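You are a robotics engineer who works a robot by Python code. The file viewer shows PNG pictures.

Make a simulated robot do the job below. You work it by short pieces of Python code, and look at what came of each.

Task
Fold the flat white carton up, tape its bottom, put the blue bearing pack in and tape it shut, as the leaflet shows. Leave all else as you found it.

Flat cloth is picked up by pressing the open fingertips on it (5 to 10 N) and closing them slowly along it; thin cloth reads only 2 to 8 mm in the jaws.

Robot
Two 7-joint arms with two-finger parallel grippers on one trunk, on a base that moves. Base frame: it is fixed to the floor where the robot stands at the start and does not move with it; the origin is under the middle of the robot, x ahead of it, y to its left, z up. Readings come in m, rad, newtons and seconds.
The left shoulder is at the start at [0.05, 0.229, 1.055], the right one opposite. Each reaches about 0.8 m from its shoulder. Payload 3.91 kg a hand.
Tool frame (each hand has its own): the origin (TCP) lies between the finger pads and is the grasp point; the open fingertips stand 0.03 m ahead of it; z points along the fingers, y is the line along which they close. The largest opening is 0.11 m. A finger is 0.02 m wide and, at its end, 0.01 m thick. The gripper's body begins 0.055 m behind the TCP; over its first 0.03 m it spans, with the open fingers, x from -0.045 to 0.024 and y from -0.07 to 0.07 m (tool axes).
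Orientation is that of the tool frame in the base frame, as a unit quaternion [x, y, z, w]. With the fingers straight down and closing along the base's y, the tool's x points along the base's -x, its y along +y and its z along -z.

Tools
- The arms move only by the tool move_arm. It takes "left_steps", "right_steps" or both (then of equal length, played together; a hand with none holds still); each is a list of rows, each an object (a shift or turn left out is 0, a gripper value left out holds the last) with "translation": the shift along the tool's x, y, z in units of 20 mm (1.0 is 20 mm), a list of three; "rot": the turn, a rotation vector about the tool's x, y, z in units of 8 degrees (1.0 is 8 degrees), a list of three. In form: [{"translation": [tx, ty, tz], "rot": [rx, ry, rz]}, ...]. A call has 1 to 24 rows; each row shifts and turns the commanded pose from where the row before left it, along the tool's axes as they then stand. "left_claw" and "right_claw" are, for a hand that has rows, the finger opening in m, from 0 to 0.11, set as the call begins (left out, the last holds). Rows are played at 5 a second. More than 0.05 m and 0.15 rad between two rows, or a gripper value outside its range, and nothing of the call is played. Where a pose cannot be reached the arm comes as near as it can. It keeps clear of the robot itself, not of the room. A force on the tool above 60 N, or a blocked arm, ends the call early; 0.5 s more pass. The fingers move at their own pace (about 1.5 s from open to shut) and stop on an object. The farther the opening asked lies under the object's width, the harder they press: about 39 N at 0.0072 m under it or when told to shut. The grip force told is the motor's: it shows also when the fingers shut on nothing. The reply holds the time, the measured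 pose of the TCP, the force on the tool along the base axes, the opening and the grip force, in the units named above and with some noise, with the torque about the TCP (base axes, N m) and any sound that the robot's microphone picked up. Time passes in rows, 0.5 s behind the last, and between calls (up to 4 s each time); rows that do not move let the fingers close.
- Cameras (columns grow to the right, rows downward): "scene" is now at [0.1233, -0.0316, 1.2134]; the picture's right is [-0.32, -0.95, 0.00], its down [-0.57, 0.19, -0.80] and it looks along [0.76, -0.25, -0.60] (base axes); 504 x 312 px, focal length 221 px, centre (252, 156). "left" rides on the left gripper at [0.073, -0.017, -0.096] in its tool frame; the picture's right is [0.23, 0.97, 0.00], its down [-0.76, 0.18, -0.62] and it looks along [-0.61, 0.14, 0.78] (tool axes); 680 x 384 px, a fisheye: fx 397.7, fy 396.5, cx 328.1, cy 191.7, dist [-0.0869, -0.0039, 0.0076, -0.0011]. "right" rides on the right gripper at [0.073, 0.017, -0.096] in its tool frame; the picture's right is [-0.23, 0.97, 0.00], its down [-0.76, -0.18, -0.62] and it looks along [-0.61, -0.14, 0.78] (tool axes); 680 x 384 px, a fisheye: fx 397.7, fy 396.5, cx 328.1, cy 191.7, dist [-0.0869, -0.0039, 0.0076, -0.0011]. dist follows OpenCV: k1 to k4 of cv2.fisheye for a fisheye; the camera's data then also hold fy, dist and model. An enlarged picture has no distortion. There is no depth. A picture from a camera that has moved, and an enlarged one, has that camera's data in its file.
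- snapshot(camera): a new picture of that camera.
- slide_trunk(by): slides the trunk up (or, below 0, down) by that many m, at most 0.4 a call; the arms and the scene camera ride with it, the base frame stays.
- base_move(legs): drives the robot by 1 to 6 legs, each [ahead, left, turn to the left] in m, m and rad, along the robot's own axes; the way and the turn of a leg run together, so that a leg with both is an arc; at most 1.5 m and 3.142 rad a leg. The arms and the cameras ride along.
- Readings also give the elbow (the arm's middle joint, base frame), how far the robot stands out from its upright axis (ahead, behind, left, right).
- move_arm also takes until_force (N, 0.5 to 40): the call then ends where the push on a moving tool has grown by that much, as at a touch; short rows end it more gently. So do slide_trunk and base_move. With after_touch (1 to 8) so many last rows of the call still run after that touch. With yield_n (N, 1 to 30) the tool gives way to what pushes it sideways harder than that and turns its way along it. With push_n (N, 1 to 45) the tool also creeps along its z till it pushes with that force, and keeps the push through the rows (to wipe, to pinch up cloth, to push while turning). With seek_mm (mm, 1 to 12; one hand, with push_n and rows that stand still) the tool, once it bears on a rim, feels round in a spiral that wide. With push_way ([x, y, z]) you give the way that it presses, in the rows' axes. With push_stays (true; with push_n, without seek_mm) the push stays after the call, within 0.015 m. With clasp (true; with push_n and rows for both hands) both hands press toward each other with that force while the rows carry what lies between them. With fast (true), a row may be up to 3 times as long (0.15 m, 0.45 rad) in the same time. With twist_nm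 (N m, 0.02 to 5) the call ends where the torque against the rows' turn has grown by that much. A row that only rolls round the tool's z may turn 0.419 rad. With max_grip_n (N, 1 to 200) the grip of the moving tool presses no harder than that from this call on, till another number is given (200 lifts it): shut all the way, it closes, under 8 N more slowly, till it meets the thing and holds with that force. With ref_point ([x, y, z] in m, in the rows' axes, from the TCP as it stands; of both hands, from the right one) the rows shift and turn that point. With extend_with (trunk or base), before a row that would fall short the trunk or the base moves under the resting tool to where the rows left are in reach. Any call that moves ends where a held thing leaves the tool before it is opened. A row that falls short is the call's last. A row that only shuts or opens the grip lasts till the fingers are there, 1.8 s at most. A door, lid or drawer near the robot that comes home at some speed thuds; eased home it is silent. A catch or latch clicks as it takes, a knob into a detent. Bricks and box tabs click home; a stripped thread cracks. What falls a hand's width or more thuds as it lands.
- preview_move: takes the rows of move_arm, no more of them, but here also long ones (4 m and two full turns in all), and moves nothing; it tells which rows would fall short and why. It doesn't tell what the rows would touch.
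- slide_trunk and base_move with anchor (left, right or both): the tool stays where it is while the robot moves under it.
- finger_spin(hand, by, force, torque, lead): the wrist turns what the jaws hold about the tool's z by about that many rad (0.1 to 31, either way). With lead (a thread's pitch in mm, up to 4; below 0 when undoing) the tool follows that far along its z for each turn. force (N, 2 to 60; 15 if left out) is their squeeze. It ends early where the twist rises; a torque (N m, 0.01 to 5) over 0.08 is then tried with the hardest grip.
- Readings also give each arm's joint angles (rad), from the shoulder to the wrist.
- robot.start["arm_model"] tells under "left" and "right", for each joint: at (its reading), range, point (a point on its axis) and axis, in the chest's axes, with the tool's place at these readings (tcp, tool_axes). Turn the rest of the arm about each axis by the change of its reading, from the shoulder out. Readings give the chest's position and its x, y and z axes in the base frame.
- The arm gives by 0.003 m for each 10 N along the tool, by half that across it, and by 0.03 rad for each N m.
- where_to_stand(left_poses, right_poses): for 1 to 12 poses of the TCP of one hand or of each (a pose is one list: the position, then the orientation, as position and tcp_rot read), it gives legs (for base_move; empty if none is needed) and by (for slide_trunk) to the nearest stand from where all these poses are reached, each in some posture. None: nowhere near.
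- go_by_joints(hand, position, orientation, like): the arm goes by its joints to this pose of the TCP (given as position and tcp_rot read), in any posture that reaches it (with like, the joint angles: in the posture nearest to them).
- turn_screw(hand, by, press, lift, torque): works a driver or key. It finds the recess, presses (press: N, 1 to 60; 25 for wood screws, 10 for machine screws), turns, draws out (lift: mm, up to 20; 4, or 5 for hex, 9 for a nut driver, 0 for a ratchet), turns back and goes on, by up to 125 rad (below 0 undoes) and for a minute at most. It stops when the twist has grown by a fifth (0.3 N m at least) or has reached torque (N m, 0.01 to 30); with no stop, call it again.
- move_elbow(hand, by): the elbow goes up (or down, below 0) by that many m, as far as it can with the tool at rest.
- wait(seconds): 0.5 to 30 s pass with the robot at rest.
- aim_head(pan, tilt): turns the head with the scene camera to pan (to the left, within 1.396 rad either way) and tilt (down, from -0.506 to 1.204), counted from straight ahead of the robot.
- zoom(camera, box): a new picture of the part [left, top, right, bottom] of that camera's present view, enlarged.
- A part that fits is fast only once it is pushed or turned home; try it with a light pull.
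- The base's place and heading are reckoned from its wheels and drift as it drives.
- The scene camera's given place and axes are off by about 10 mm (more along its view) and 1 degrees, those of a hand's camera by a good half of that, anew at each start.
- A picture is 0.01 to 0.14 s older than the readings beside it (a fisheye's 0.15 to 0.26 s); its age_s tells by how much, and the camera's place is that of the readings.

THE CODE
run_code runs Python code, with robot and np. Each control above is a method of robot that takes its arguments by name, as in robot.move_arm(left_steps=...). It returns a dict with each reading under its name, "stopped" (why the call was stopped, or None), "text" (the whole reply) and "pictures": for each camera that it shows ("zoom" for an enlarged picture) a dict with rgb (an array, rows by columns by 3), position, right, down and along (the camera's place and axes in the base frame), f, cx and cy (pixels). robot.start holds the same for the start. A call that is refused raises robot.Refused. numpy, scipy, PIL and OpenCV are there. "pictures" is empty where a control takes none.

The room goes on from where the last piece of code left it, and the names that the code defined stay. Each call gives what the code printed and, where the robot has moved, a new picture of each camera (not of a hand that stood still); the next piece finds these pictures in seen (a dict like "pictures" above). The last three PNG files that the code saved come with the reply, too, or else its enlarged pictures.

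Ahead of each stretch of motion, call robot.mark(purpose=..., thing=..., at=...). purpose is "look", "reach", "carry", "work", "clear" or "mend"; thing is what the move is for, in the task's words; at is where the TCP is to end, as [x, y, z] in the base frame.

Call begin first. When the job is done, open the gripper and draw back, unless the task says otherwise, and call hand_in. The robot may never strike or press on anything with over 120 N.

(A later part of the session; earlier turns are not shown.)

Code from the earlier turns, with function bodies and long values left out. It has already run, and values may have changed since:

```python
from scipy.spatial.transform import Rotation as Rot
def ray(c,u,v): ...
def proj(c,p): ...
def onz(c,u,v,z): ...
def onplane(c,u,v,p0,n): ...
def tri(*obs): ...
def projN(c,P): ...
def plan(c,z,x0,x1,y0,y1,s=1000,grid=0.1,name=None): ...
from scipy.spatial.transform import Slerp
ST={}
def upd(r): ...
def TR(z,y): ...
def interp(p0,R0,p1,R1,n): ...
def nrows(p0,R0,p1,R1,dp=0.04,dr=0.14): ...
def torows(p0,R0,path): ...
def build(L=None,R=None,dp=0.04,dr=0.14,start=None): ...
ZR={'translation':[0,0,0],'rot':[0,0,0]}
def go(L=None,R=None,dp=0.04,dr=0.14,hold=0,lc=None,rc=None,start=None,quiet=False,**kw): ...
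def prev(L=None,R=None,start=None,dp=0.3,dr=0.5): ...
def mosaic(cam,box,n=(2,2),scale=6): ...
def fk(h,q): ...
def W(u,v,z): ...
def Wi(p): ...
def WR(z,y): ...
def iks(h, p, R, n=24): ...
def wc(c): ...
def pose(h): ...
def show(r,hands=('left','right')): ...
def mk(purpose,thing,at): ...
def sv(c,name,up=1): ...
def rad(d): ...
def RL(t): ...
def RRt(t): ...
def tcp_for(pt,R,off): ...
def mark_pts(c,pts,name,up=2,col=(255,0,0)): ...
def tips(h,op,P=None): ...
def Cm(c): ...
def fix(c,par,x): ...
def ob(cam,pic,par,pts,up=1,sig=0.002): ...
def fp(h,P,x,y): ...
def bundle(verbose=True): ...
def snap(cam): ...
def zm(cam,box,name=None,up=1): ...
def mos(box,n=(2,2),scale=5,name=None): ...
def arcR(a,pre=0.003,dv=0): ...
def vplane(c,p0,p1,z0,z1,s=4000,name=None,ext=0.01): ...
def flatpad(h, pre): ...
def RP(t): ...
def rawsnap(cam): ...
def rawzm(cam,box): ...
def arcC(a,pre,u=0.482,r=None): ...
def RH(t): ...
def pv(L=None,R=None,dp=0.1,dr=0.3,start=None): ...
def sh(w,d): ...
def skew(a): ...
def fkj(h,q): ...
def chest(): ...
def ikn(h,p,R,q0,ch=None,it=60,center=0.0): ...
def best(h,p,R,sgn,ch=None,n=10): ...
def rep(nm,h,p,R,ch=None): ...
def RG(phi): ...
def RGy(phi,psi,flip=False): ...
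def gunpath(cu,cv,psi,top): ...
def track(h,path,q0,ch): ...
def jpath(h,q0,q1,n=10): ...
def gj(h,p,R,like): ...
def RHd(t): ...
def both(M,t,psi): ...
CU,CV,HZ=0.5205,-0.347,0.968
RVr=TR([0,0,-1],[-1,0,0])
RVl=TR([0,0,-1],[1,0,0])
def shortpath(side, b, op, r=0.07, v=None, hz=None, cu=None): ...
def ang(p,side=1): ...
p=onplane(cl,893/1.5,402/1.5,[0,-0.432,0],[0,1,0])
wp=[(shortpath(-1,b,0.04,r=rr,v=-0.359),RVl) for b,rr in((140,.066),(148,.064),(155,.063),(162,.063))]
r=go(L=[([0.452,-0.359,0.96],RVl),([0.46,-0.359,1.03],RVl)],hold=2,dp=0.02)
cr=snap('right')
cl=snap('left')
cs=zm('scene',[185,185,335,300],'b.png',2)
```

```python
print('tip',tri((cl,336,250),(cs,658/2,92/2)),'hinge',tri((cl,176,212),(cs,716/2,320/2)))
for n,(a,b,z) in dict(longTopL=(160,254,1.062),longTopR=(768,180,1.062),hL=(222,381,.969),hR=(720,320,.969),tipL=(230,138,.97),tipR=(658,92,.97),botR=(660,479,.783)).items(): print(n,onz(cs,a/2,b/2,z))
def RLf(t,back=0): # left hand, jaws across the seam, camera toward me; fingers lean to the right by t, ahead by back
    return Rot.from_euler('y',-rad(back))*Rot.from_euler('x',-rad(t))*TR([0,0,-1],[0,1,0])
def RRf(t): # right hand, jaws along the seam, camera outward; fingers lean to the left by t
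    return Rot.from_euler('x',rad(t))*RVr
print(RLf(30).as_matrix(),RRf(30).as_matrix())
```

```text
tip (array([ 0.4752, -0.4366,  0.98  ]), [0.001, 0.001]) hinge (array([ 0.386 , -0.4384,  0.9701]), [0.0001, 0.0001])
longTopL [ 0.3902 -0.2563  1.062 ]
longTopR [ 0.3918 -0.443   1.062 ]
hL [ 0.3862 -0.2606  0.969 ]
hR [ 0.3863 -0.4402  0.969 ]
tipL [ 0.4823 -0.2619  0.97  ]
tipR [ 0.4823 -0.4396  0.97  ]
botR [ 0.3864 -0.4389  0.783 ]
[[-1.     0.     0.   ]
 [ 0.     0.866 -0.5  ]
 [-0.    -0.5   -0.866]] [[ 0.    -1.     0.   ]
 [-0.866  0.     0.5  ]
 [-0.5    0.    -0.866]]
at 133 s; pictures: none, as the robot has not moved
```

```python
from scipy.spatial import cKDTree
def boxpts(lo,hi,s=0.008):
    g=[np.linspace(a,b,max(2,int((b-a)/s)+1)) for a,b in zip(lo,hi)]
    P=np.stack(np.meshgrid(*g,indexing='ij'),-1).reshape(-1,3)
    m=np.zeros(len(P),bool)
    for k in range(3): m|=(P[:,k]==g[k][0])|(P[:,k]==g[k][-1])
    return P[m]
def handpts(h,op):
    cy=-0.017 if h=='left' else 0.017; o=op/2
    a=np.linspace(0,2*np.pi,32); cyl=np.array([[0.052*np.cos(t),0.052*np.sin(t),z] for t in a for z in np.arange(-0.24,-0.12,0.01)])
    P=[boxpts([-.045,-.07,-.125],[.024,.07,-.055]),boxpts([-.075,-.028,-.14],[-.045,.028,-.085]),cyl,boxpts([.05,cy-.025,-.135],[.1,cy+.025,-.085])]
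    for s in(1,-1):
        P+=[boxpts([-.01,o,.005],[.01,o+.009,.0295],.005)*[1,s,1],boxpts([-.011,o,-.055],[.011,o+.017,.005],.006)*[1,s,1]]
    return np.vstack(P)
def clear2(Lp,Rp,ol,orr,extraR=None):
    A=Lp[0]+Lp[1].apply(handpts('left',ol)); B=handpts('right',orr)
    if extraR is not None: B=np.vstack([B,extraR])
    B=Rp[0]+Rp[1].apply(B); return cKDTree(A).query(B)[0].min()
def onflap(side,b,r,R,tp,u,gap=0.0,cv=None,hz=None):
    # side=+1 left flap, -1 right flap
    cv=CV if cv is None else cv; hz=hz or LZ; b=rad(b)
    e=np.array([0,-side*np.sin(b),np.cos(b)]); n=np.array([0,side*np.cos(b),np.sin(b)])
    T=R.apply(tp); c=T.mean(0); off=((T-c)@n).min()
    return np.array([u,cv+side*0.0885,hz])+e*r+n*(0.003+gap-off)-c
CV,LZ=-0.349,0.972
def tpL(op): return np.array([[0,op/2,.0295],[0,op/2+.008,.028]])
tpR=np.array([[.009,0,.0285],[-.009,0,.0285]])
opL=0.036
def foldpair(b,rl,rr,gap=0,tl=32,tr=45,ul=0.45,ur=0.505,back=20):
    Rl=RLf(tl,back);Rr=RRf(tr)
    return (onflap(1,b,rl,Rl,tpL(opL),ul,gap),Rl),(onflap(-1,b,rr,Rr,tpR,ur,gap),Rr)
F=[foldpair(0,.068,.068,gap=.015)]+[foldpair(b,rl,rr) for b,rl,rr in[(0,.068,.068),(10,.068,.068),(20,.068,.068),(30,.068,.068),(40,.068,.066),(50,.068,.062),(60,.068,.057),(70,.067,.052),(80,.066,.046),(88,.066,.042)]]
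print([round(clear2(a,b,opL,0.11),3) for a,b in F])
fin=(onflap(1,90,.066,RLf(0,20),tpL(opL),0.44),RLf(0,20)); print(clear2(fin,F[-1][1],opL,0.11),fin[0])
pL,RLc=pose('left'); pR,RRc=pose('right')
LA=[(pL+[0,0,0.03],RLc),([0.455,-0.34,1.11],Slerp([0,1],Rot.concatenate([RLc,F[0][0][1]]))(0.2)),([0.45,-0.26,1.125],Slerp([0,1],Rot.concatenate([RLc,F[0][0][1]]))(0.75)),(F[0][0][0]+[0,0,0.04],F[0][0][1]),F[0][0]]
RA=[([0.645,-0.3345,1.04],RVr),([0.64,-0.345,1.11],RRf(5)),([0.57,-0.45,1.125],RRf(30)),(F[0][1][0]+[0,-0.01,0.04],F[0][1][1]),F[0][1]]
print([round(clear2(a,b,opL,0.11),3) for a,b in zip([(np.array(p),R) for p,R in LA],[(np.array(p),R) for p,R in RA])])
print(F[0][0][0],F[0][1][0])
print(pv(L=LA+[f[0] for f in F[1::3]]+[fin])); print(pv(R=RA+[f[1] for f in F[1::3]]))
```

```text
[np.float64(0.174), np.float64(0.144), np.float64(0.119), np.float64(0.094), np.float64(0.071), np.float64(0.051), np.float64(0.039), np.float64(0.031), np.float64(0.026), np.float64(0.025), np.float64(0.023)]
0.0047945848255159735 [ 0.4302 -0.3485  1.0027]
[np.float64(0.048), np.float64(0.033), np.float64(0.14), np.float64(0.184), np.float64(0.174)]
[ 0.4377 -0.2421  1.0739] [ 0.505  -0.482   1.0602]
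every row is in reach [n=15]
every row is in reach [n=10]
at 133 s; pictures: scene
```

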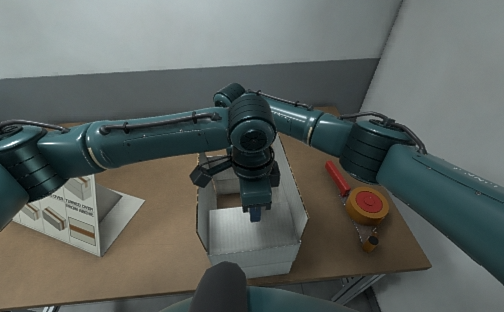

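```python
mk('reach','white carton',F[0][1][0])
r=go(L=LA[:2],R=RA[:2],rc=0.06,lc=opL,dp=0.03,quiet=True)
r=go(L=LA[2:],R=RA[2:],rc=0.11,dp=0.035)
cs=zm('scene',[160,120,350,290],'b.png',2)
```

```text
t 137.5 stopped: None
left [ 0.4369 -0.2426  1.0763] z [ 0.289 -0.533 -0.795] y [ 0.187  0.846 -0.5  ] F [ 0.8 -1.  -1.4] T [ 0.01 -0.01  0.  ] open 0.0359 grip 0.0
    q [ 0.93  0.95 -1.11  2.44  1.09 -1.17  1.28] elbow [0.31 0.14 1.16]
right [ 0.5038 -0.4797  1.0597] z [-0.002  0.704 -0.71 ] y [-1.    -0.002  0.   ] F [ 1.  -0.1 -0.3] T [0.01 0.04 0.  ] open 0.1098 grip 0.0
    q [ 0.62  0.92 -0.64  1.97  1.69 -1.3  -0.84] elbow [ 0.28 -0.79  1.12]
  >> left joints allow a turn about the tool's z of: [5.061, -2.269]
  >> right joints allow a turn about the tool's z of: [3.84, -2.094]
at 137 s; pictures: scene, right, left, b.png
```

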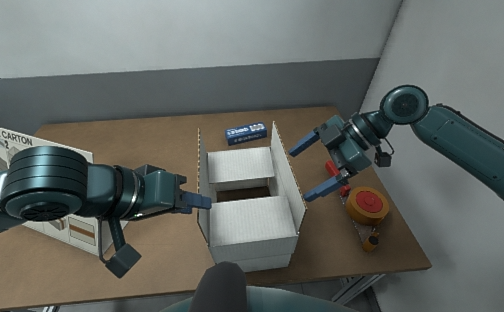

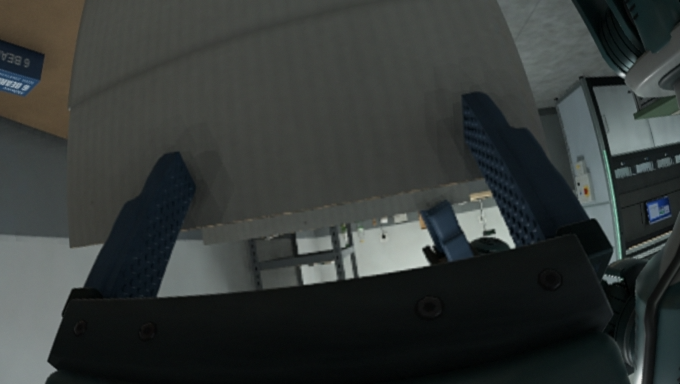

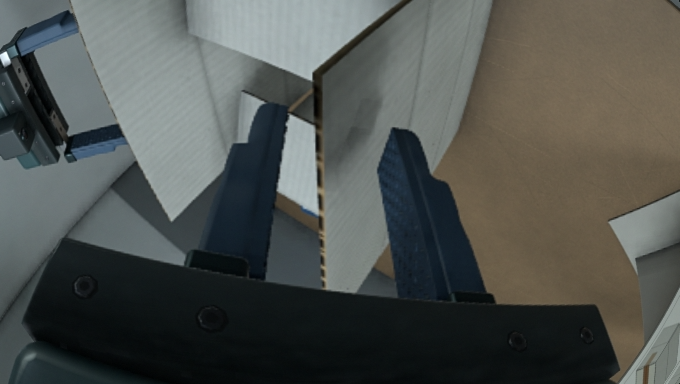

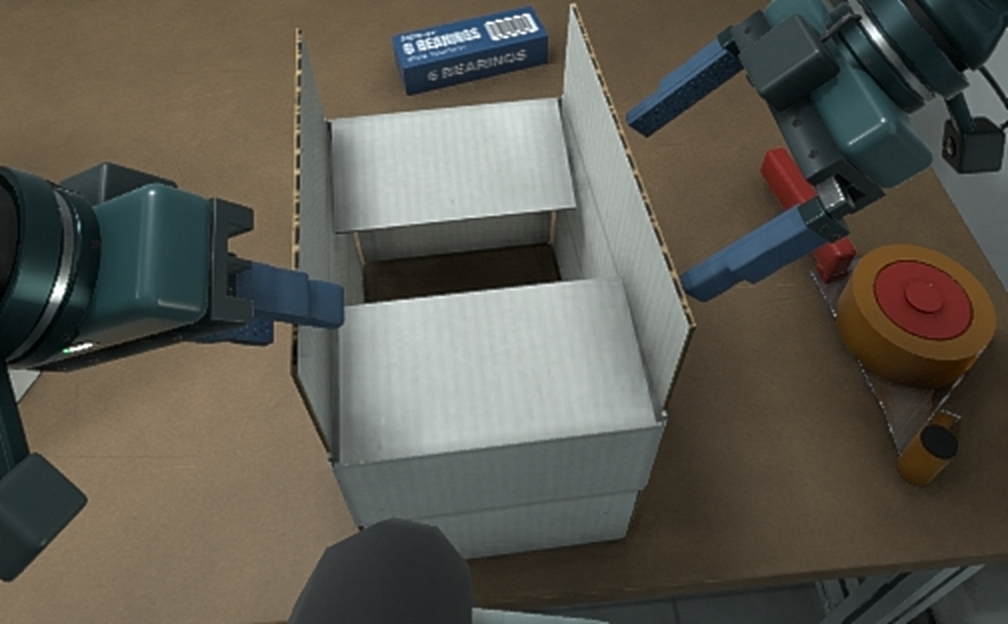

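```python
for n,(a,b,z) in dict(NL=(294,374,1.062),NR=(693,325,1.062),FL=(299,30,1.062),FR=(574,5,1.062),hNL=(334,464,.969),hNR=(664,422,.969),hFL=(331,121,.969),hFR=(559,98,.969)).items(): print(n,onz(cs,a/2,b/2,z))
mk('work','white carton',F[-1][0][0])
r=go(L=[f[0] for f in F[1:6]],R=[f[1] for f in F[1:6]],dp=0.012,hold=2)
cs=zm('scene',[160,120,350,290],'b.png',2)
```

```text
NL [ 0.407  -0.2575  1.062 ]
NR [ 0.4095 -0.4444  1.062 ]
FL [ 0.6576 -0.2475  1.062 ]
FR [ 0.6609 -0.4343  1.062 ]
hNL [ 0.4026 -0.2617  0.969 ]
hNR [ 0.4041 -0.4424  0.969 ]
hFL [ 0.6634 -0.2544  0.969 ]
hFR [ 0.6665 -0.4295  0.969 ]
t 140.0 stopped: None
left [ 0.4375 -0.3027  1.06  ] z [ 0.294 -0.52  -0.802] y [ 0.176  0.854 -0.489] F [0.1 7.  1.9] T [0.24 0.05 0.05] open 0.0365 grip 2.3
    q [ 0.94  0.69 -1.19  2.37  0.9  -1.29  1.43] elbow [0.35 0.08 1.13]
right [ 0.5053 -0.4193  1.0461] z [-0.009  0.707 -0.707] y [-1.    -0.01   0.003] F [ 1.1 -6.1  1.1] T [-0.06  0.06  0.35] open 0.1098 grip 0.1
    q [ 0.67  0.76 -0.74  1.96  1.54 -1.28 -0.72] elbow [ 0.3  -0.76  1.1 ]
  >> left joints allow a turn about the tool's z of: [5.934, -2.269]
  >> right joints allow a turn about the tool's z of: [3.665, -2.269]
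at 140 s; pictures: scene, right, left, b.png
```

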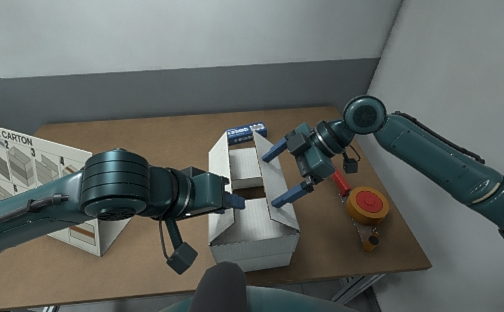

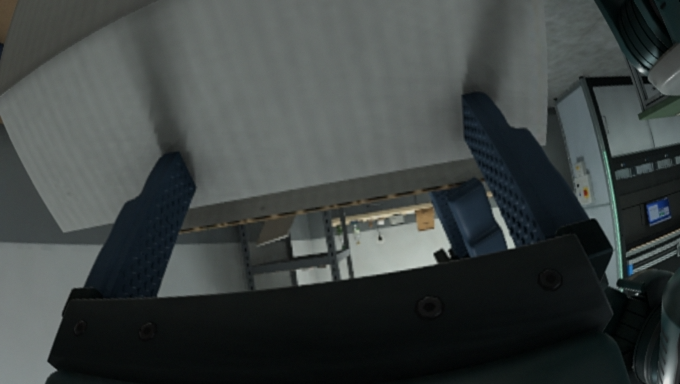

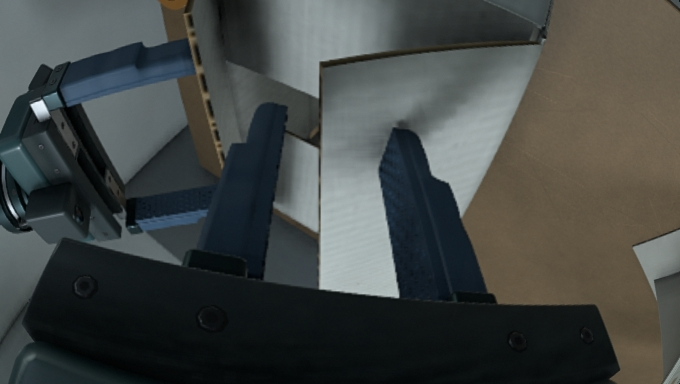

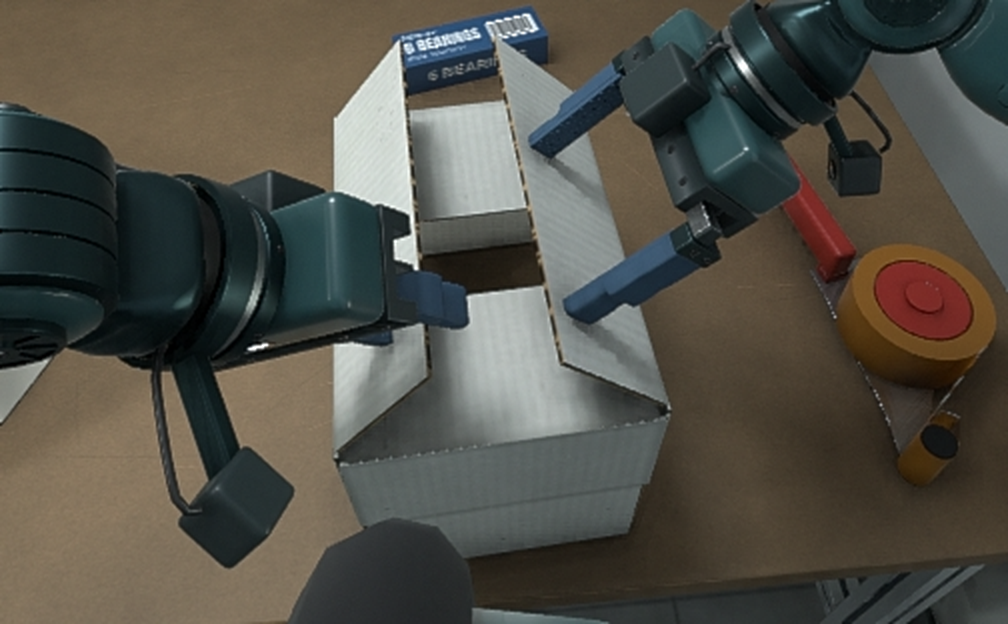

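```python
r=go(L=[f[0] for f in F[6:]],R=[f[1] for f in F[6:]],dp=0.012,hold=3,start={'left':F[5][0],'right':F[5][1]})
cs=zm('scene',[160,120,350,290],'b.png',2)
```

```text
t 142.3 stopped: None
left [ 0.4382 -0.3313  1.0136] z [ 0.297 -0.531 -0.793] y [ 0.185  0.847 -0.498] F [-0.  -1.3  7.3] T [-0.02 -0.06 -0.02] open 0.0353 grip 0.0
    q [ 0.86  0.61 -1.3   2.27  0.74 -1.22  1.43] elbow [0.35 0.06 1.11]
right [ 0.5052 -0.4123  1.0076] z [ 0.001  0.717 -0.697] y [-1.     0.002  0.   ] F [0.2 3.2 6.5] T [0.17 0.07 0.  ] open 0.1098 grip 0.1
    q [ 0.59  0.74 -0.77  1.92  1.5  -1.2  -0.79] elbow [ 0.29 -0.75  1.09]
  >> left joints allow a turn about the tool's z of: [6.109, -2.269]
  >> right joints allow a turn about the tool's z of: [3.84, -2.094]
at 142 s; pictures: scene, right, left, b.png
```

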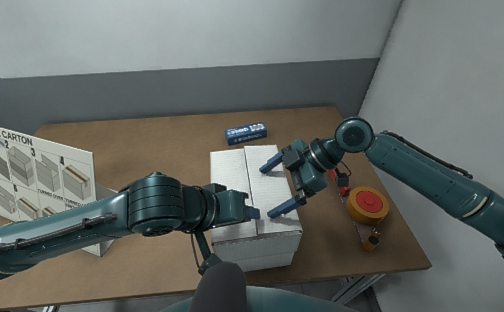

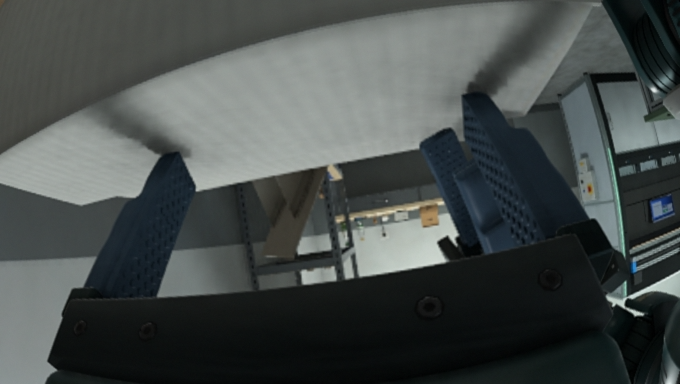

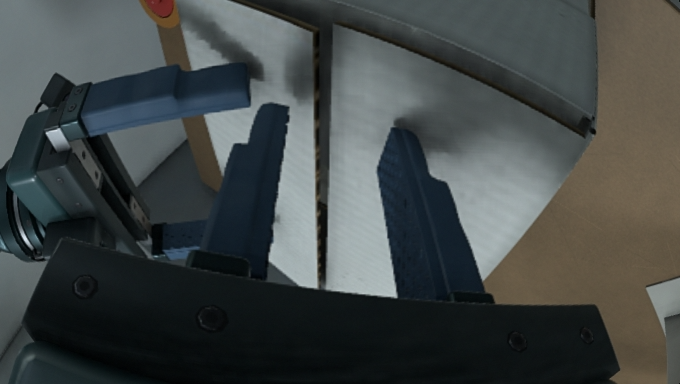

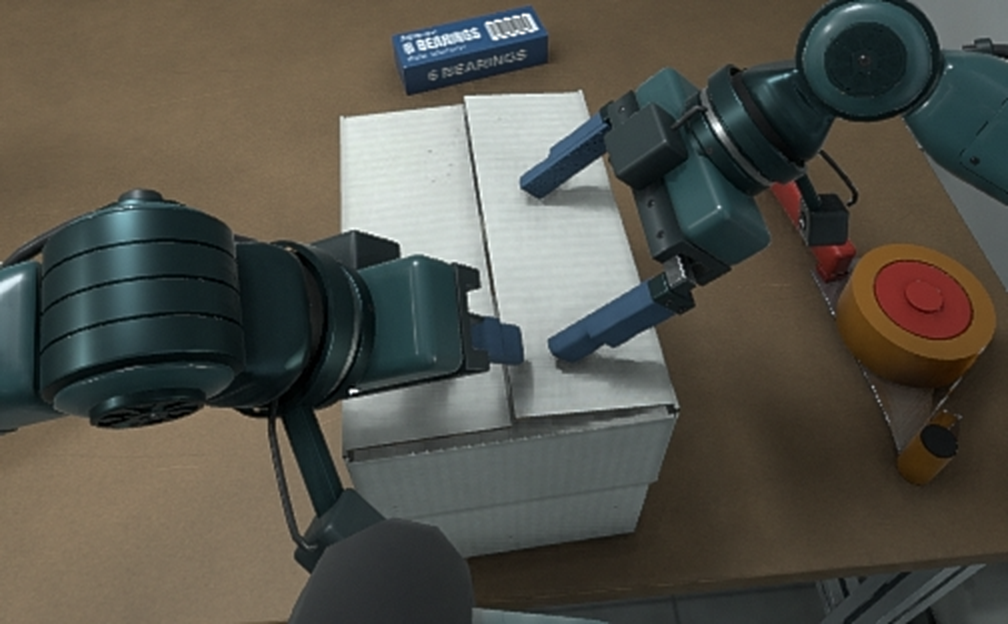

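```python
cl=snap('left')
print('L flap near tip',tri((cl,333,24),(cs,511/2,428/2)),'R flap near tip',tri((cl,316,31),(cs,515/2,418/2)),'L hinge',tri((cl,590,120),(cs,349/2,450/2)))
for n,(a,b,z) in dict(hNL=(345,456,.973),hNR=(677,406,.973),hFL=(341,117,.974),hFR=(582,91,.974),sFL=(463,104,.98),sFR=(465,96,.986)).items(): print(n,onz(cs,a/2,b/2,z))
p,R=pose('left'); print(p+R.apply(tpL(opL)))
p,R=pose('right'); print(p+R.apply(tpR))
```

```text
L flap near tip (array([ 0.4048, -0.3574,  0.9805]), [0.0003, 0.0003]) R flap near tip (array([ 0.4072, -0.3603,  0.9852]), [0.0011, 0.0011]) L hinge (array([ 0.4244, -0.2645,  0.9328]), [0.0001, 0.0001])
hNL [ 0.4039 -0.268   0.973 ]
hNR [ 0.4098 -0.4507  0.973 ]
hFL [ 0.6609 -0.2625  0.974 ]
hFR [ 0.6662 -0.447   0.974 ]
sFL [ 0.6572 -0.3543  0.98  ]
sFR [ 0.6594 -0.3562  0.986 ]
[[ 0.4503 -0.3317  0.9812]
 [ 0.4513 -0.3242  0.9784]]
[[ 0.5052 -0.3981  0.9813]
 [ 0.5053 -0.3856  0.9942]]
at 142 s; pictures: none, as the robot has not moved
```

```python
CV=-0.358
pL,RLc=pose('left'); pR,RRc=pose('right')
tp0=pL+RLc.apply([0,0.022,0.029])
Lw=[(tcp_for(tp0+[-0.003*k/4,(-0.336-tp0[1])*k/4,-0.0005*k/4],RLf(32*(1-k/4),20),[0,0.022,0.029]),RLf(32*(1-k/4),20)) for k in(1,2,3,4)]
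Rw=[(pR+np.array([0.032,-0.004,-0.001])*min(1,k/2.5),RRc) for k in(1,2,3,4)]
print([round(clear2(a,b,opL,0.11),3) for a,b in zip(Lw,Rw)])
mk('work','white carton',Lw[-1][0])
r=go(L=Lw,R=Rw,dr=0.08,hold=2)
p,R=pose('left'); way=R.inv().apply([0,0,-1]).tolist()
r=upd(robot.move_arm(left_steps=[ZR]*5,push_n=16,push_way=way,push_stays=True)); show(r)
p,R=pose('left'); print(p+R.apply([[.008,.022,.029],[.008,-.022,.029]]))
cs=zm('scene',[160,120,350,290],'b.png',2)
```

```text
[np.float64(0.013), np.float64(0.015), np.float64(0.016), np.float64(0.007)]
t 144.4 stopped: None
left [ 0.438  -0.3571  1.0053] z [ 0.34   0.006 -0.94 ] y [0.001 1.    0.007] F [1.1 1.8 6.5] T [ 0.04 -0.07  0.  ] open 0.0356 grip 0.1
    q [ 1.07  0.17 -1.47  2.02  0.77 -1.85  1.69] elbow [ 0.41 -0.07  1.13]
right [ 0.5372 -0.4195  1.0041] z [ 0.002  0.71  -0.705] y [-1.     0.004  0.   ] F [-0.   0.4  0.2] T [ 0.01 -0.01 -0.04] open 0.1098 grip 0.0
    q [ 0.65  0.69 -0.77  1.78  1.52 -1.24 -0.86] elbow [ 0.31 -0.74  1.09]
  >> left joints allow a turn about the tool's z of: [5.236, -1.571]
  >> right joints allow a turn about the tool's z of: [3.84, -2.094]
t 145.7 stopped: None
left [ 0.4378 -0.3578  1.0048] z [ 0.344  0.    -0.939] y [0.002 1.    0.001] F [ 1.   0.4 15.2] T [ 0.08 -0.03  0.06] open 0.0356 grip 0.1
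    q [ 1.06  0.17 -1.47  2.02  0.76 -1.84  1.69] elbow [ 0.42 -0.07  1.13]
right [ 0.5369 -0.4197  1.0039] z [ 0.003  0.709 -0.706] y [-1.     0.004 -0.001] F [-0.5 -0.1  0.1] T [ 0.02 -0.02  0.01] open 0.1098 grip 0.2
    q [ 0.65  0.69 -0.77  1.78  1.52 -1.24 -0.86] elbow [ 0.31 -0.74  1.09]
  >> left joints allow a turn about the tool's z of: [5.236, -1.571]
[[ 0.4403 -0.3358  0.9748]
 [ 0.4402 -0.3798  0.9748]]
at 146 s; pictures: scene, right, left, b.png
```

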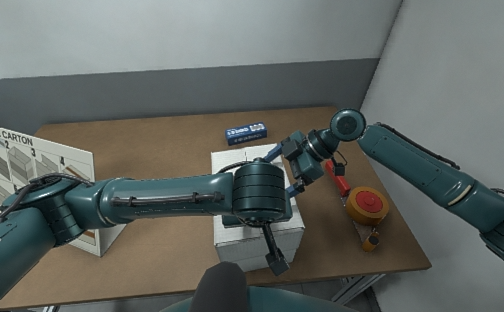

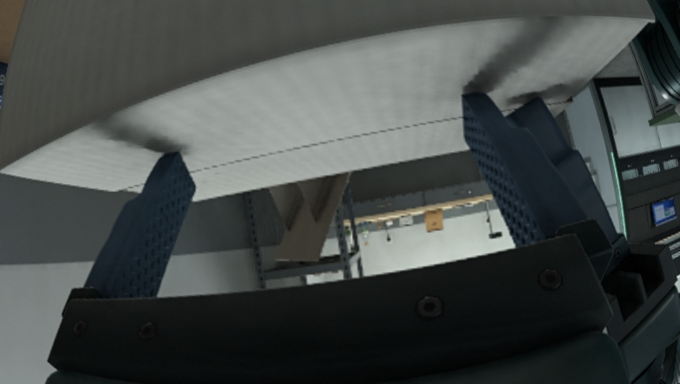

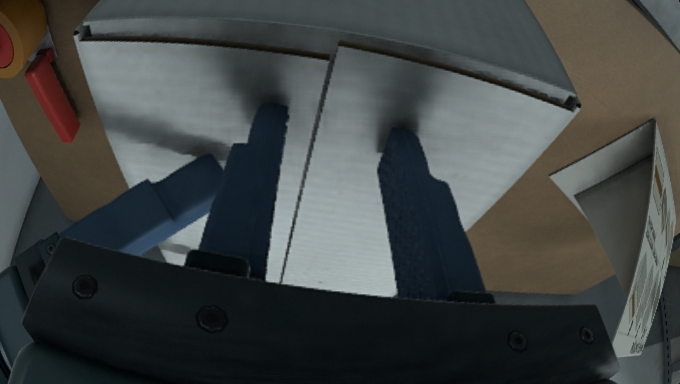

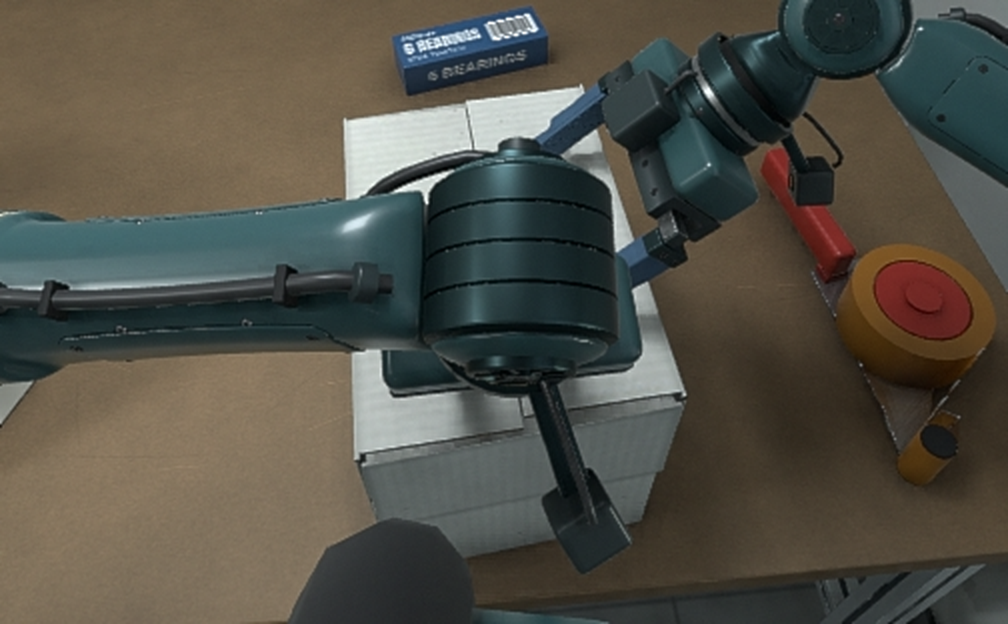

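```python
cl=snap('left'); z1=zm('left',[280,10,400,100],'a.png')
for n,(a,b) in dict(Lflap=(339,44),Rflap=(328,61),Lcorner=(578,110),Rcorner=(76,38),seamfar=(282,285)).items(): print(n,onz(cl,a,b,0.975))
def RGun(phi,flip=False):
    R=RGy(phi,90); return R*Rot.from_rotvec([0,0,np.pi]) if flip else R
def gp(u,z,phi,flip=False,d=0.187,v=-0.358):
    R=RGun(phi); return np.array([u,v,z])+R.apply([d,0,0]),RGun(phi,flip)
first=[(0.70,0.925,-18),(0.679,0.925,-18),(0.679,0.975,-15),(0.66,0.987,-8),(0.56,0.987,0)]
second=[(0.56,0.987,0),(0.47,0.987,10),(0.41,0.987,25),(0.391,0.965,38),(0.391,0.92,40),(0.385,0.91,20)]
for sgn,flip,q0 in[(1,False,[0.8,0.4,-0.8,0.8,-0.5,1.4,0.5]),(-1,True,[0.8,0.2,-0.3,0.8,1.8,-1.4,0.5]),(-1,False,[0.8,0.2,-0.3,0.8,1.8,-1.4,-2.0])]:
    print('branch',sgn,'flip',flip)
    for nm,path,cus in(('first',first,(0.096,0.13,0.16)),('second',second,(0.096,0.03,-0.03))):
        for cu in cus:
            for cz in(1.19,1.275):
                er,ms,el,qs=track('right',[gp(*a,flip=flip) for a in path],q0,(np.array([cu,-0.328,cz]),np.eye(3)))
                print('  ',nm,cu,cz,'err %.3f margin %.2f'%(er,ms.min()),'elbow zmin %.2f vmin %.2f'%(el[:,2].min(),el[:,1].min()),qs[0].round(1),qs[-2].round(1))
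```

```text
Lflap [ 0.404  -0.3678  0.975 ]
Rflap [ 0.4109 -0.3694  0.975 ]
Lcorner [ 0.3998 -0.2827  0.975 ]
Rcorner [ 0.4123 -0.4534  0.975 ]
seamfar [ 0.6239 -0.3591  0.975 ]
branch 1 flip False
   first 0.096 1.19 err 0.920 margin 0.00 elbow zmin 1.15 vmin -0.55 [ 1.4  0.  -0.8  0.1 -0.8  1.5 -1.4] [ 2.7 -0.4 -1.   0.  -1.   2.  -3. ]
   first 0.096 1.275 err 0.028 margin 0.19 elbow zmin 1.11 vmin -0.74 [ 1.2  0.1 -0.8  0.3 -0.8  1.4 -1.4] [ 1.1  0.4 -0.9  1.  -0.7  1.1 -1.3]
   first 0.13 1.19 err 0.000 margin 0.58 elbow zmin 1.05 vmin -0.75 [ 1.2  0.2 -0.7  0.7 -0.9  1.3 -1.1] [ 1.1  0.5 -0.8  1.3 -0.8  1.1 -1. ]
   first 0.13 1.275 err 0.000 margin 0.43 elbow zmin 1.10 vmin -0.75 [ 1.1  0.1 -0.8  0.5 -0.8  1.4 -1.4] [ 1.   0.5 -0.8  1.3 -0.8  1.1 -1.2]
   first 0.16 1.19 err 0.000 margin 0.46 elbow zmin 1.04 vmin -0.76 [ 1.   0.3 -0.7  1.  -0.9  1.2 -1. ] [ 1.   0.5 -0.7  1.5 -0.9  1.  -0.9]
   first 0.16 1.275 err 0.000 margin 0.52 elbow zmin 1.09 vmin -0.76 [ 1.   0.3 -0.7  0.8 -0.9  1.3 -1.2] [ 0.9  0.5 -0.8  1.4 -0.9  1.  -1.1]
   second 0.096 1.19 err 0.141 margin 0.00 elbow zmin 0.99 vmin -0.82 [ 0.8  0.5 -0.6  1.8 -1.1  1.  -0.8] [-0.3  1.  -0.5  2.5 -1.3  0.6 -1.8]
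   second 0.096 1.275 err 0.032 margin 0.00 elbow zmin 1.05 vmin -0.79 [ 0.6  0.5 -0.6  1.7 -1.1  1.  -1.1] [-0.4  0.8 -0.5  2.4 -1.3  0.7 -2.2]
   second 0.03 1.19 err 0.028 margin 0.00 elbow zmin 0.97 vmin -0.78 [ 1.   0.4 -0.6  1.5 -1.   1.1 -1. ] [ 0.   0.8 -0.5  2.5 -1.3  0.7 -1.7]
   second 0.03 1.275 err 0.000 margin 0.10 elbow zmin 1.03 vmin -0.76 [ 0.8  0.4 -0.6  1.4 -1.   1.1 -1.2] [-0.2  0.7 -0.4  2.3 -1.2  0.8 -2. ]
   second -0.03 1.19 err 0.000 margin 0.15 elbow zmin 0.96 vmin -0.77 [ 1.1  0.3 -0.6  1.1 -1.   1.2 -1.1] [ 0.2  0.7 -0.5  2.3 -1.2  0.8 -1.7]
   second -0.03 1.275 err 0.000 margin 0.28 elbow zmin 1.02 vmin -0.75 [ 1.   0.3 -0.6  1.  -0.9  1.2 -1.3] [-0.   0.6 -0.5  2.1 -1.2  0.9 -2. ]
branch -1 flip True
   first 0.096 1.19 err 0.010 margin 0.30 elbow zmin 0.98 vmin -0.65 [ 1.3  0.  -0.2  0.3  1.8 -1.5 -1.2] [ 1.   0.2 -0.3  1.1  1.9 -1.4 -0.9]
   first 0.096 1.275 err 0.025 margin 0.00 elbow zmin 1.03 vmin -0.64 [ 1.3 -0.  -0.2  0.   1.8 -1.6 -1.5] [ 0.9  0.1 -0.3  1.   1.9 -1.4 -1.1]
   first 0.13 1.19 err 0.000 margin 0.49 elbow zmin 0.97 vmin -0.66 [ 1.1  0.1 -0.3  0.7  1.8 -1.5 -1.1] [ 0.9  0.2 -0.3  1.3  1.9 -1.3 -0.8]
   first 0.13 1.275 err 0.000 margin 0.43 elbow zmin 1.02 vmin -0.65 [ 1.1  0.  -0.3  0.5  1.8 -1.5 -1.3] [ 0.8  0.2 -0.3  1.3  1.9 -1.3 -1. ]
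   first 0.16 1.19 err 0.000 margin 0.46 elbow zmin 0.96 vmin -0.66 [ 0.9  0.1 -0.3  1.   1.8 -1.4 -0.9] [ 0.8  0.3 -0.3  1.5  1.9 -1.3 -0.8]
   first 0.16 1.275 err 0.000 margin 0.51 elbow zmin 1.01 vmin -0.66 [ 0.9  0.1 -0.3  0.8  1.8 -1.4 -1.2] [ 0.7  0.2 -0.3  1.4  1.9 -1.3 -1. ]
   second 0.096 1.19 err 0.125 margin 0.00 elbow zmin 0.92 vmin -0.72 [ 0.7  0.3 -0.3  1.8  1.8 -1.3 -0.7] [-0.5  0.6 -0.2  2.5  1.7 -1.  -1.7]
   second 0.096 1.275 err 0.029 margin 0.00 elbow zmin 0.99 vmin -0.71 [ 0.5  0.2 -0.3  1.7  1.8 -1.3 -1. ] [-0.6  0.5 -0.3  2.4  1.7 -1.  -2.1]
   second 0.03 1.19 err 0.025 margin 0.00 elbow zmin 0.91 vmin -0.70 [ 0.9  0.2 -0.3  1.5  1.8 -1.3 -0.9] [-0.2  0.5 -0.2  2.5  1.7 -1.  -1.6]
   second 0.03 1.275 err 0.000 margin 0.10 elbow zmin 0.99 vmin -0.69 [ 0.7  0.2 -0.3  1.4  1.8 -1.3 -1.1] [-0.3  0.4 -0.3  2.3  1.7 -1.1 -2. ]
   second -0.03 1.19 err 0.000 margin 0.15 elbow zmin 0.91 vmin -0.68 [ 1.   0.1 -0.3  1.1  1.8 -1.4 -1.1] [ 0.   0.4 -0.3  2.3  1.7 -1.1 -1.6]
   second -0.03 1.275 err 0.000 margin 0.28 elbow zmin 0.98 vmin -0.67 [ 0.9  0.1 -0.3  1.   1.8 -1.4 -1.2] [-0.1  0.4 -0.3  2.1  1.8 -1.2 -1.9]
branch -1 flip False
   first 0.096 1.19 err 0.287 margin 0.00 elbow zmin 0.96 vmin -0.57 [ 1.3 -0.  -0.1  0.2  1.7 -1.5 -3. ] [ 1.   0.  -0.   1.1  1.6 -1.5 -3. ]
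   first 0.096 1.275 err 0.321 margin 0.00 elbow zmin 1.01 vmin -0.57 [ 1.2 -0.  -0.1  0.1  1.7 -1.5 -3. ] [ 0.9  0.  -0.   1.   1.6 -1.5 -3. ]
   first 0.13 1.19 err 0.234 margin 0.00 elbow zmin 0.94 vmin -0.57 [ 1.1  0.  -0.1  0.7  1.6 -1.5 -3. ] [ 0.9  0.  -0.   1.3  1.6 -1.5 -3. ]
   first 0.13 1.275 err 0.287 margin 0.00 elbow zmin 1.00 vmin -0.57 [ 1.   0.  -0.1  0.5  1.6 -1.5 -3. ] [ 0.8  0.  -0.   1.3  1.6 -1.5 -3. ]
   first 0.16 1.19 err 0.209 margin 0.00 elbow zmin 0.93 vmin -0.58 [ 0.9  0.  -0.1  1.   1.6 -1.5 -3. ] [ 0.8  0.  -0.1  1.5  1.6 -1.5 -3. ]
   first 0.16 1.275 err 0.255 margin 0.00 elbow zmin 0.99 vmin -0.57 [ 0.9  0.  -0.1  0.8  1.6 -1.5 -3. ] [ 0.7  0.  -0.   1.4  1.6 -1.5 -3. ]
   second 0.096 1.19 err 0.407 margin 0.00 elbow zmin 0.89 vmin -0.62 [ 0.7  0.  -0.1  1.8  1.6 -1.5 -3. ] [-0.5  0.2 -0.1  2.5  1.6 -1.3 -3. ]
   second 0.096 1.275 err 0.435 margin 0.00 elbow zmin 0.97 vmin -0.61 [ 0.5  0.  -0.1  1.7  1.6 -1.5 -3. ] [-0.6  0.1 -0.1  2.4  1.6 -1.4 -3. ]
   second 0.03 1.19 err 0.339 margin 0.00 elbow zmin 0.88 vmin -0.61 [ 0.8  0.  -0.1  1.5  1.6 -1.5 -3. ] [-0.2  0.2 -0.1  2.5  1.6 -1.4 -3. ]
   second 0.03 1.275 err 0.411 margin 0.00 elbow zmin 0.97 vmin -0.59 [ 0.7  0.  -0.1  1.4  1.6 -1.5 -3. ] [-0.4  0.1 -0.1  2.3  1.6 -1.5 -3. ]
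   second -0.03 1.19 err 0.336 margin 0.00 elbow zmin 0.88 vmin -0.59 [ 1.   0.  -0.1  1.1  1.6 -1.5 -3. ] [-0.   0.1 -0.1  2.3  1.6 -1.4 -3. ]
   second -0.03 1.275 err 0.402 margin 0.00 elbow zmin 0.97 vmin -0.58 [ 0.9  0.  -0.1  1.   1.6 -1.5 -3. ] [-0.2  0.1 -0.1  2.1  1.6 -1.5 -3. ]
at 146 s; pictures: a.png
```

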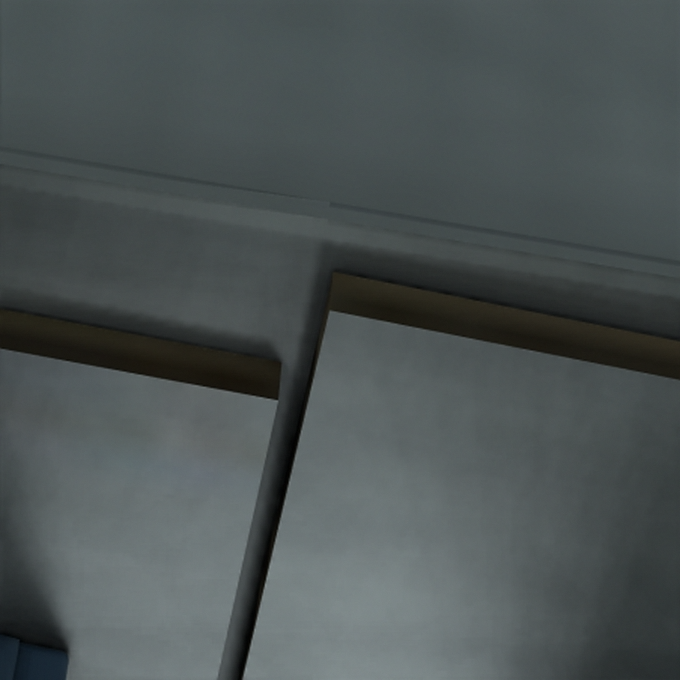

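```python
pR,RRc=pose('right')
def RD(yaw): return Rot.from_euler('z',rad(yaw))*TR([0,0,-1],[0,1,0])
Rw=[(pR+[0,-0.03,0.03],RRc),([0.56,-0.58,1.01],Slerp([0,1],Rot.concatenate([RRc,RD(8)]))(0.5)),([0.575,-0.678,0.91],RD(8))]
mk('reach','tape dispenser',Rw[-1][0])
r=go(R=Rw,rc=0.06,dp=0.035)
p,R=pose('left'); way=R.inv().apply([0,0,-1]).tolist(); c=p+R.apply([.008,0,.029])
Lw=[]
for k in(1,2,3,4):
    Q=Rot.from_euler('z',-rad(7.5)*k/4); Lw.append((c+Q.apply(p-c),Q*R))
mk('work','white carton',Lw[-1][0])
r=go(L=Lw,lc=0.052,hold=2,push_n=18,push_way=way,push_stays=True)
cl=snap('left'); z1=zm('left',[280,10,400,100],'a.png')
```

```text
t 149.0 stopped: None
right [ 0.5731 -0.6769  0.9082] z [-0.004  0.002 -1.   ] y [-0.138  0.99   0.003] F [ 0.6 -0.2 -0.4] T [ 0.    0.01 -0.01] open 0.062 grip 0.1
    q [ 0.72  0.88 -0.87  1.48  1.08 -1.52  0.29] elbow [ 0.3  -0.79  1.12]
  >> right joints allow a turn about the tool's z of: [3.84, -3.316]
t 150.4 stopped: None
left [ 0.4365 -0.3577  1.0037] z [ 0.343 -0.038 -0.939] y [0.118 0.993 0.003] F [ 0.   0.2 16.7] T [0.01 0.01 0.21] open 0.0517 grip 0.4
    q [ 1.08  0.19 -1.48  2.05  0.77 -1.79  1.58] elbow [ 0.42 -0.06  1.13]
  >> left joints allow a turn about the tool's z of: [5.061, -1.745]
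at 150 s; pictures: scene, right, left, a.png
```

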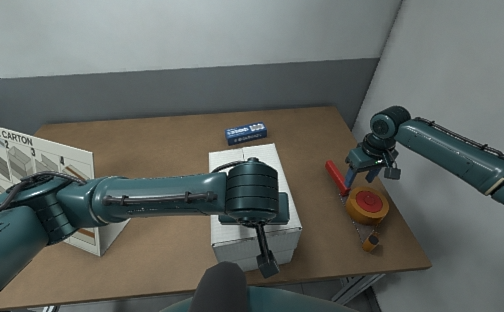

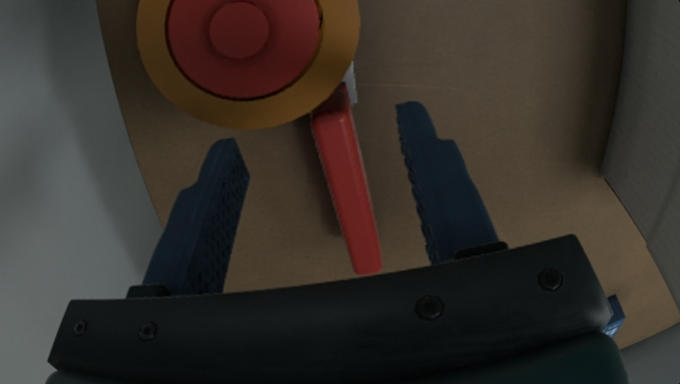

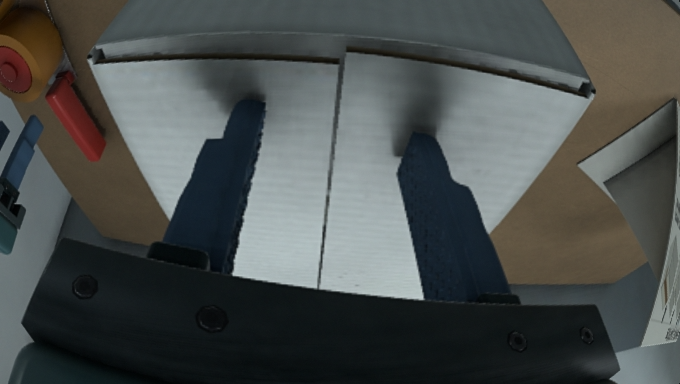

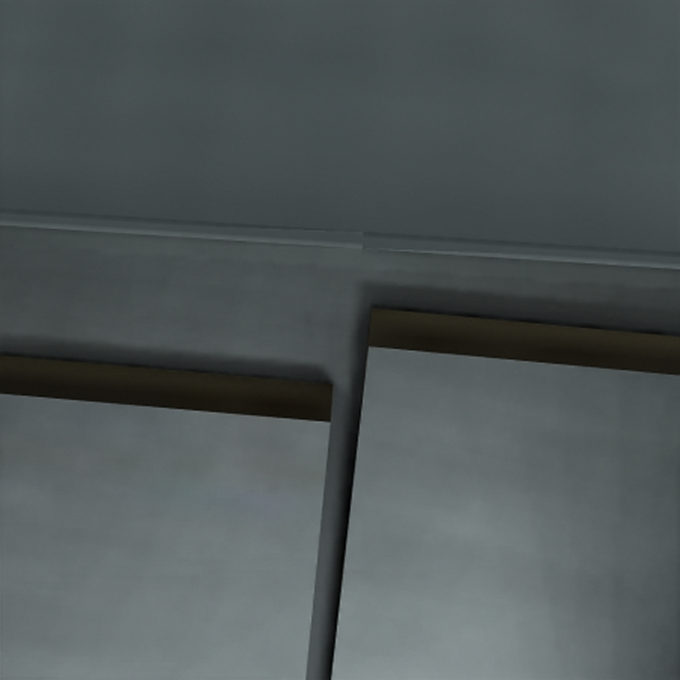

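```python
cr=snap('right'); zr=zm('right',[250,60,450,290],'a.png',1.4); zs=zm('scene',[315,150,415,260],'b.png',2); zc=zm('scene',[195,135,315,200],'c.png',2)
for n,(a,b) in dict(Lflap=(345,51),Rflap=(338,64),Lcorner=(593,96),Rcorner=(90,62),seamfar=(320,289)).items(): print(n,onz(cl,a,b,0.975))
```

```text
Lflap [ 0.4046 -0.3632  0.975 ]
Rflap [ 0.4098 -0.3646  0.975 ]
Lcorner [ 0.3998 -0.2775  0.975 ]
Rcorner [ 0.4119 -0.4491  0.975 ]
seamfar [ 0.622  -0.3539  0.975 ]
at 150 s; pictures: a.png, b.png, c.png
```

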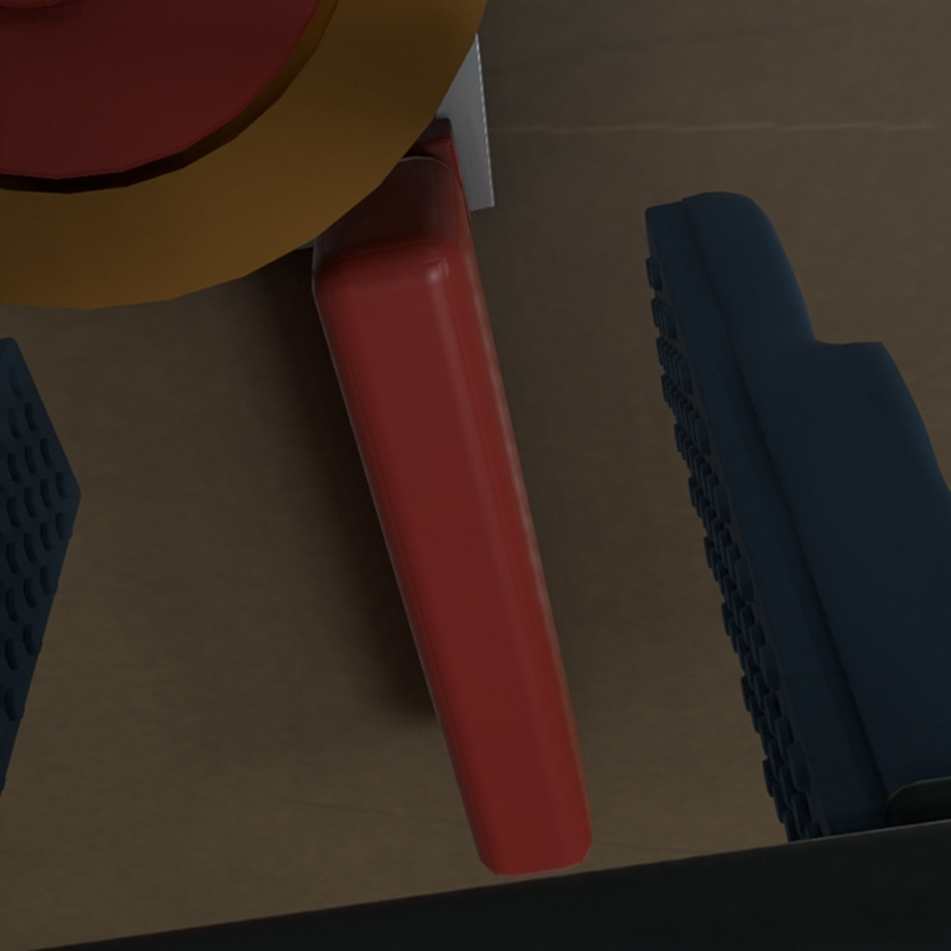

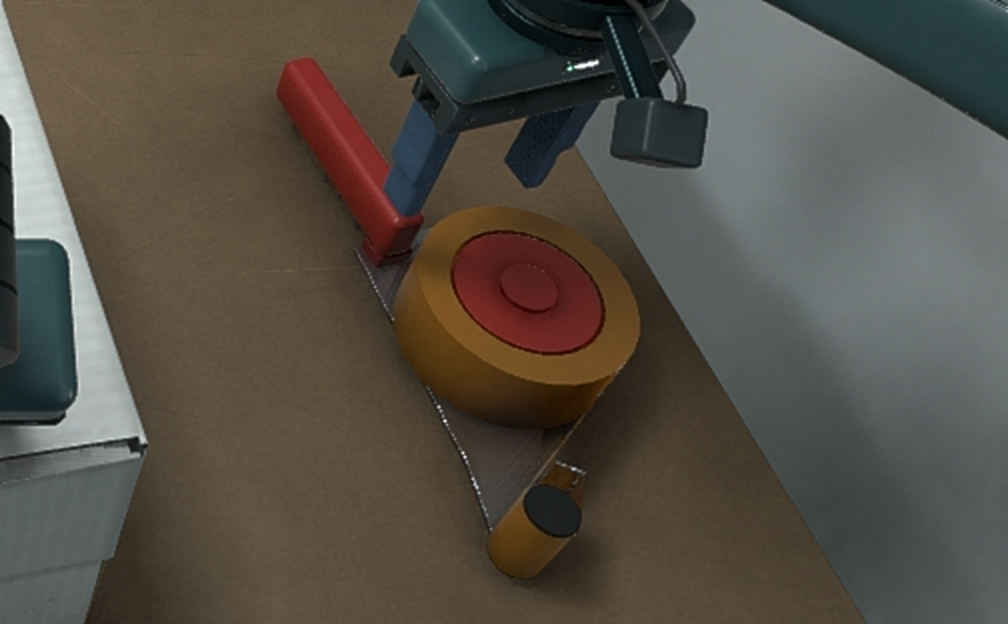

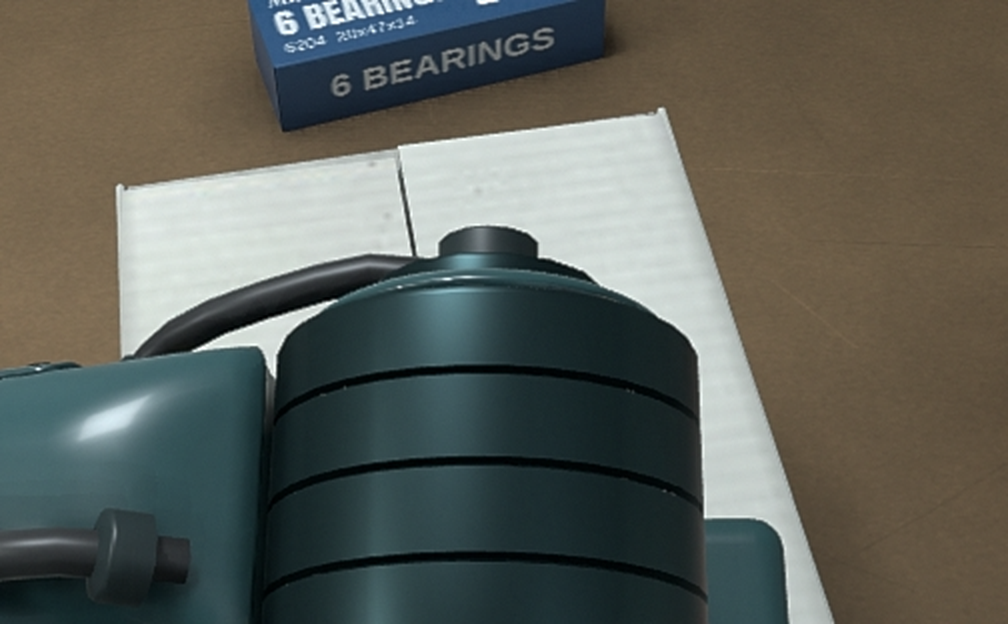

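```python
print('hub',tri((cr,239,30),(zs,529/2,287/2)))
print('plate corner',tri((zr,494/1.4,206/1.4),(zs,355/2,250/2)))
print('handle far end',tri((zr,535/1.4,872/1.4),(zs,300/2,60/2)))
for zt in(0.826,):
    for n,(a,b) in dict(nR=(316,290),nL=(470,262),fR=(478,850),fL=(591,830)).items(): print(n,onz(zr,a/1.4,b/1.4,zt-0.003))
for n,(a,b,z) in dict(roller=(552,511,.834),blade=(585,472,.834),bladein=(556,463,.834),hub=(529,287,.838),rollerbot=(516,553,.783)).items(): print(n,onz(zs,a/2,b/2,z))
for n,(a,b) in dict(FL=(117,185),FR=(664,108),seam=(398,149)).items(): print(n,onz(zc,a/2,b/2,.974))
print('near R corner',onz(zs,147/2,440/2,.974))
zb=zm('scene',[355,222,390,256],'a.png',2)
plan(zb,0.834,0.40,0.48,-0.72,-0.64,s=8000,grid=0.01,name='b.png');
```

```text
hub (array([ 0.5374, -0.7123,  0.8356]), [0.0003, 0.0003])
plate corner (array([ 0.6046, -0.6598,  0.7822]), [0.001, 0.001])
handle far end (array([ 0.7177, -0.658 ,  0.8246]), [0.0003, 0.0003])
nR [ 0.5967 -0.6858  0.823 ]
nL [ 0.5941 -0.6647  0.823 ]
fR [ 0.7131 -0.6683  0.823 ]
fL [ 0.7092 -0.6477  0.823 ]
roller [ 0.4235 -0.6665  0.834 ]
blade [ 0.4393 -0.691   0.834 ]
bladein [ 0.4451 -0.6797  0.834 ]
hub [ 0.5359 -0.7108  0.838 ]
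rollerbot [ 0.4241 -0.6691  0.783 ]
FL [ 0.6591 -0.2581  0.974 ]
FR [ 0.6731 -0.4421  0.974 ]
seam [ 0.6644 -0.3508  0.974 ]
near R corner [ 0.4154 -0.4521  0.974 ]
at 150 s; pictures: a.png, b.png
```

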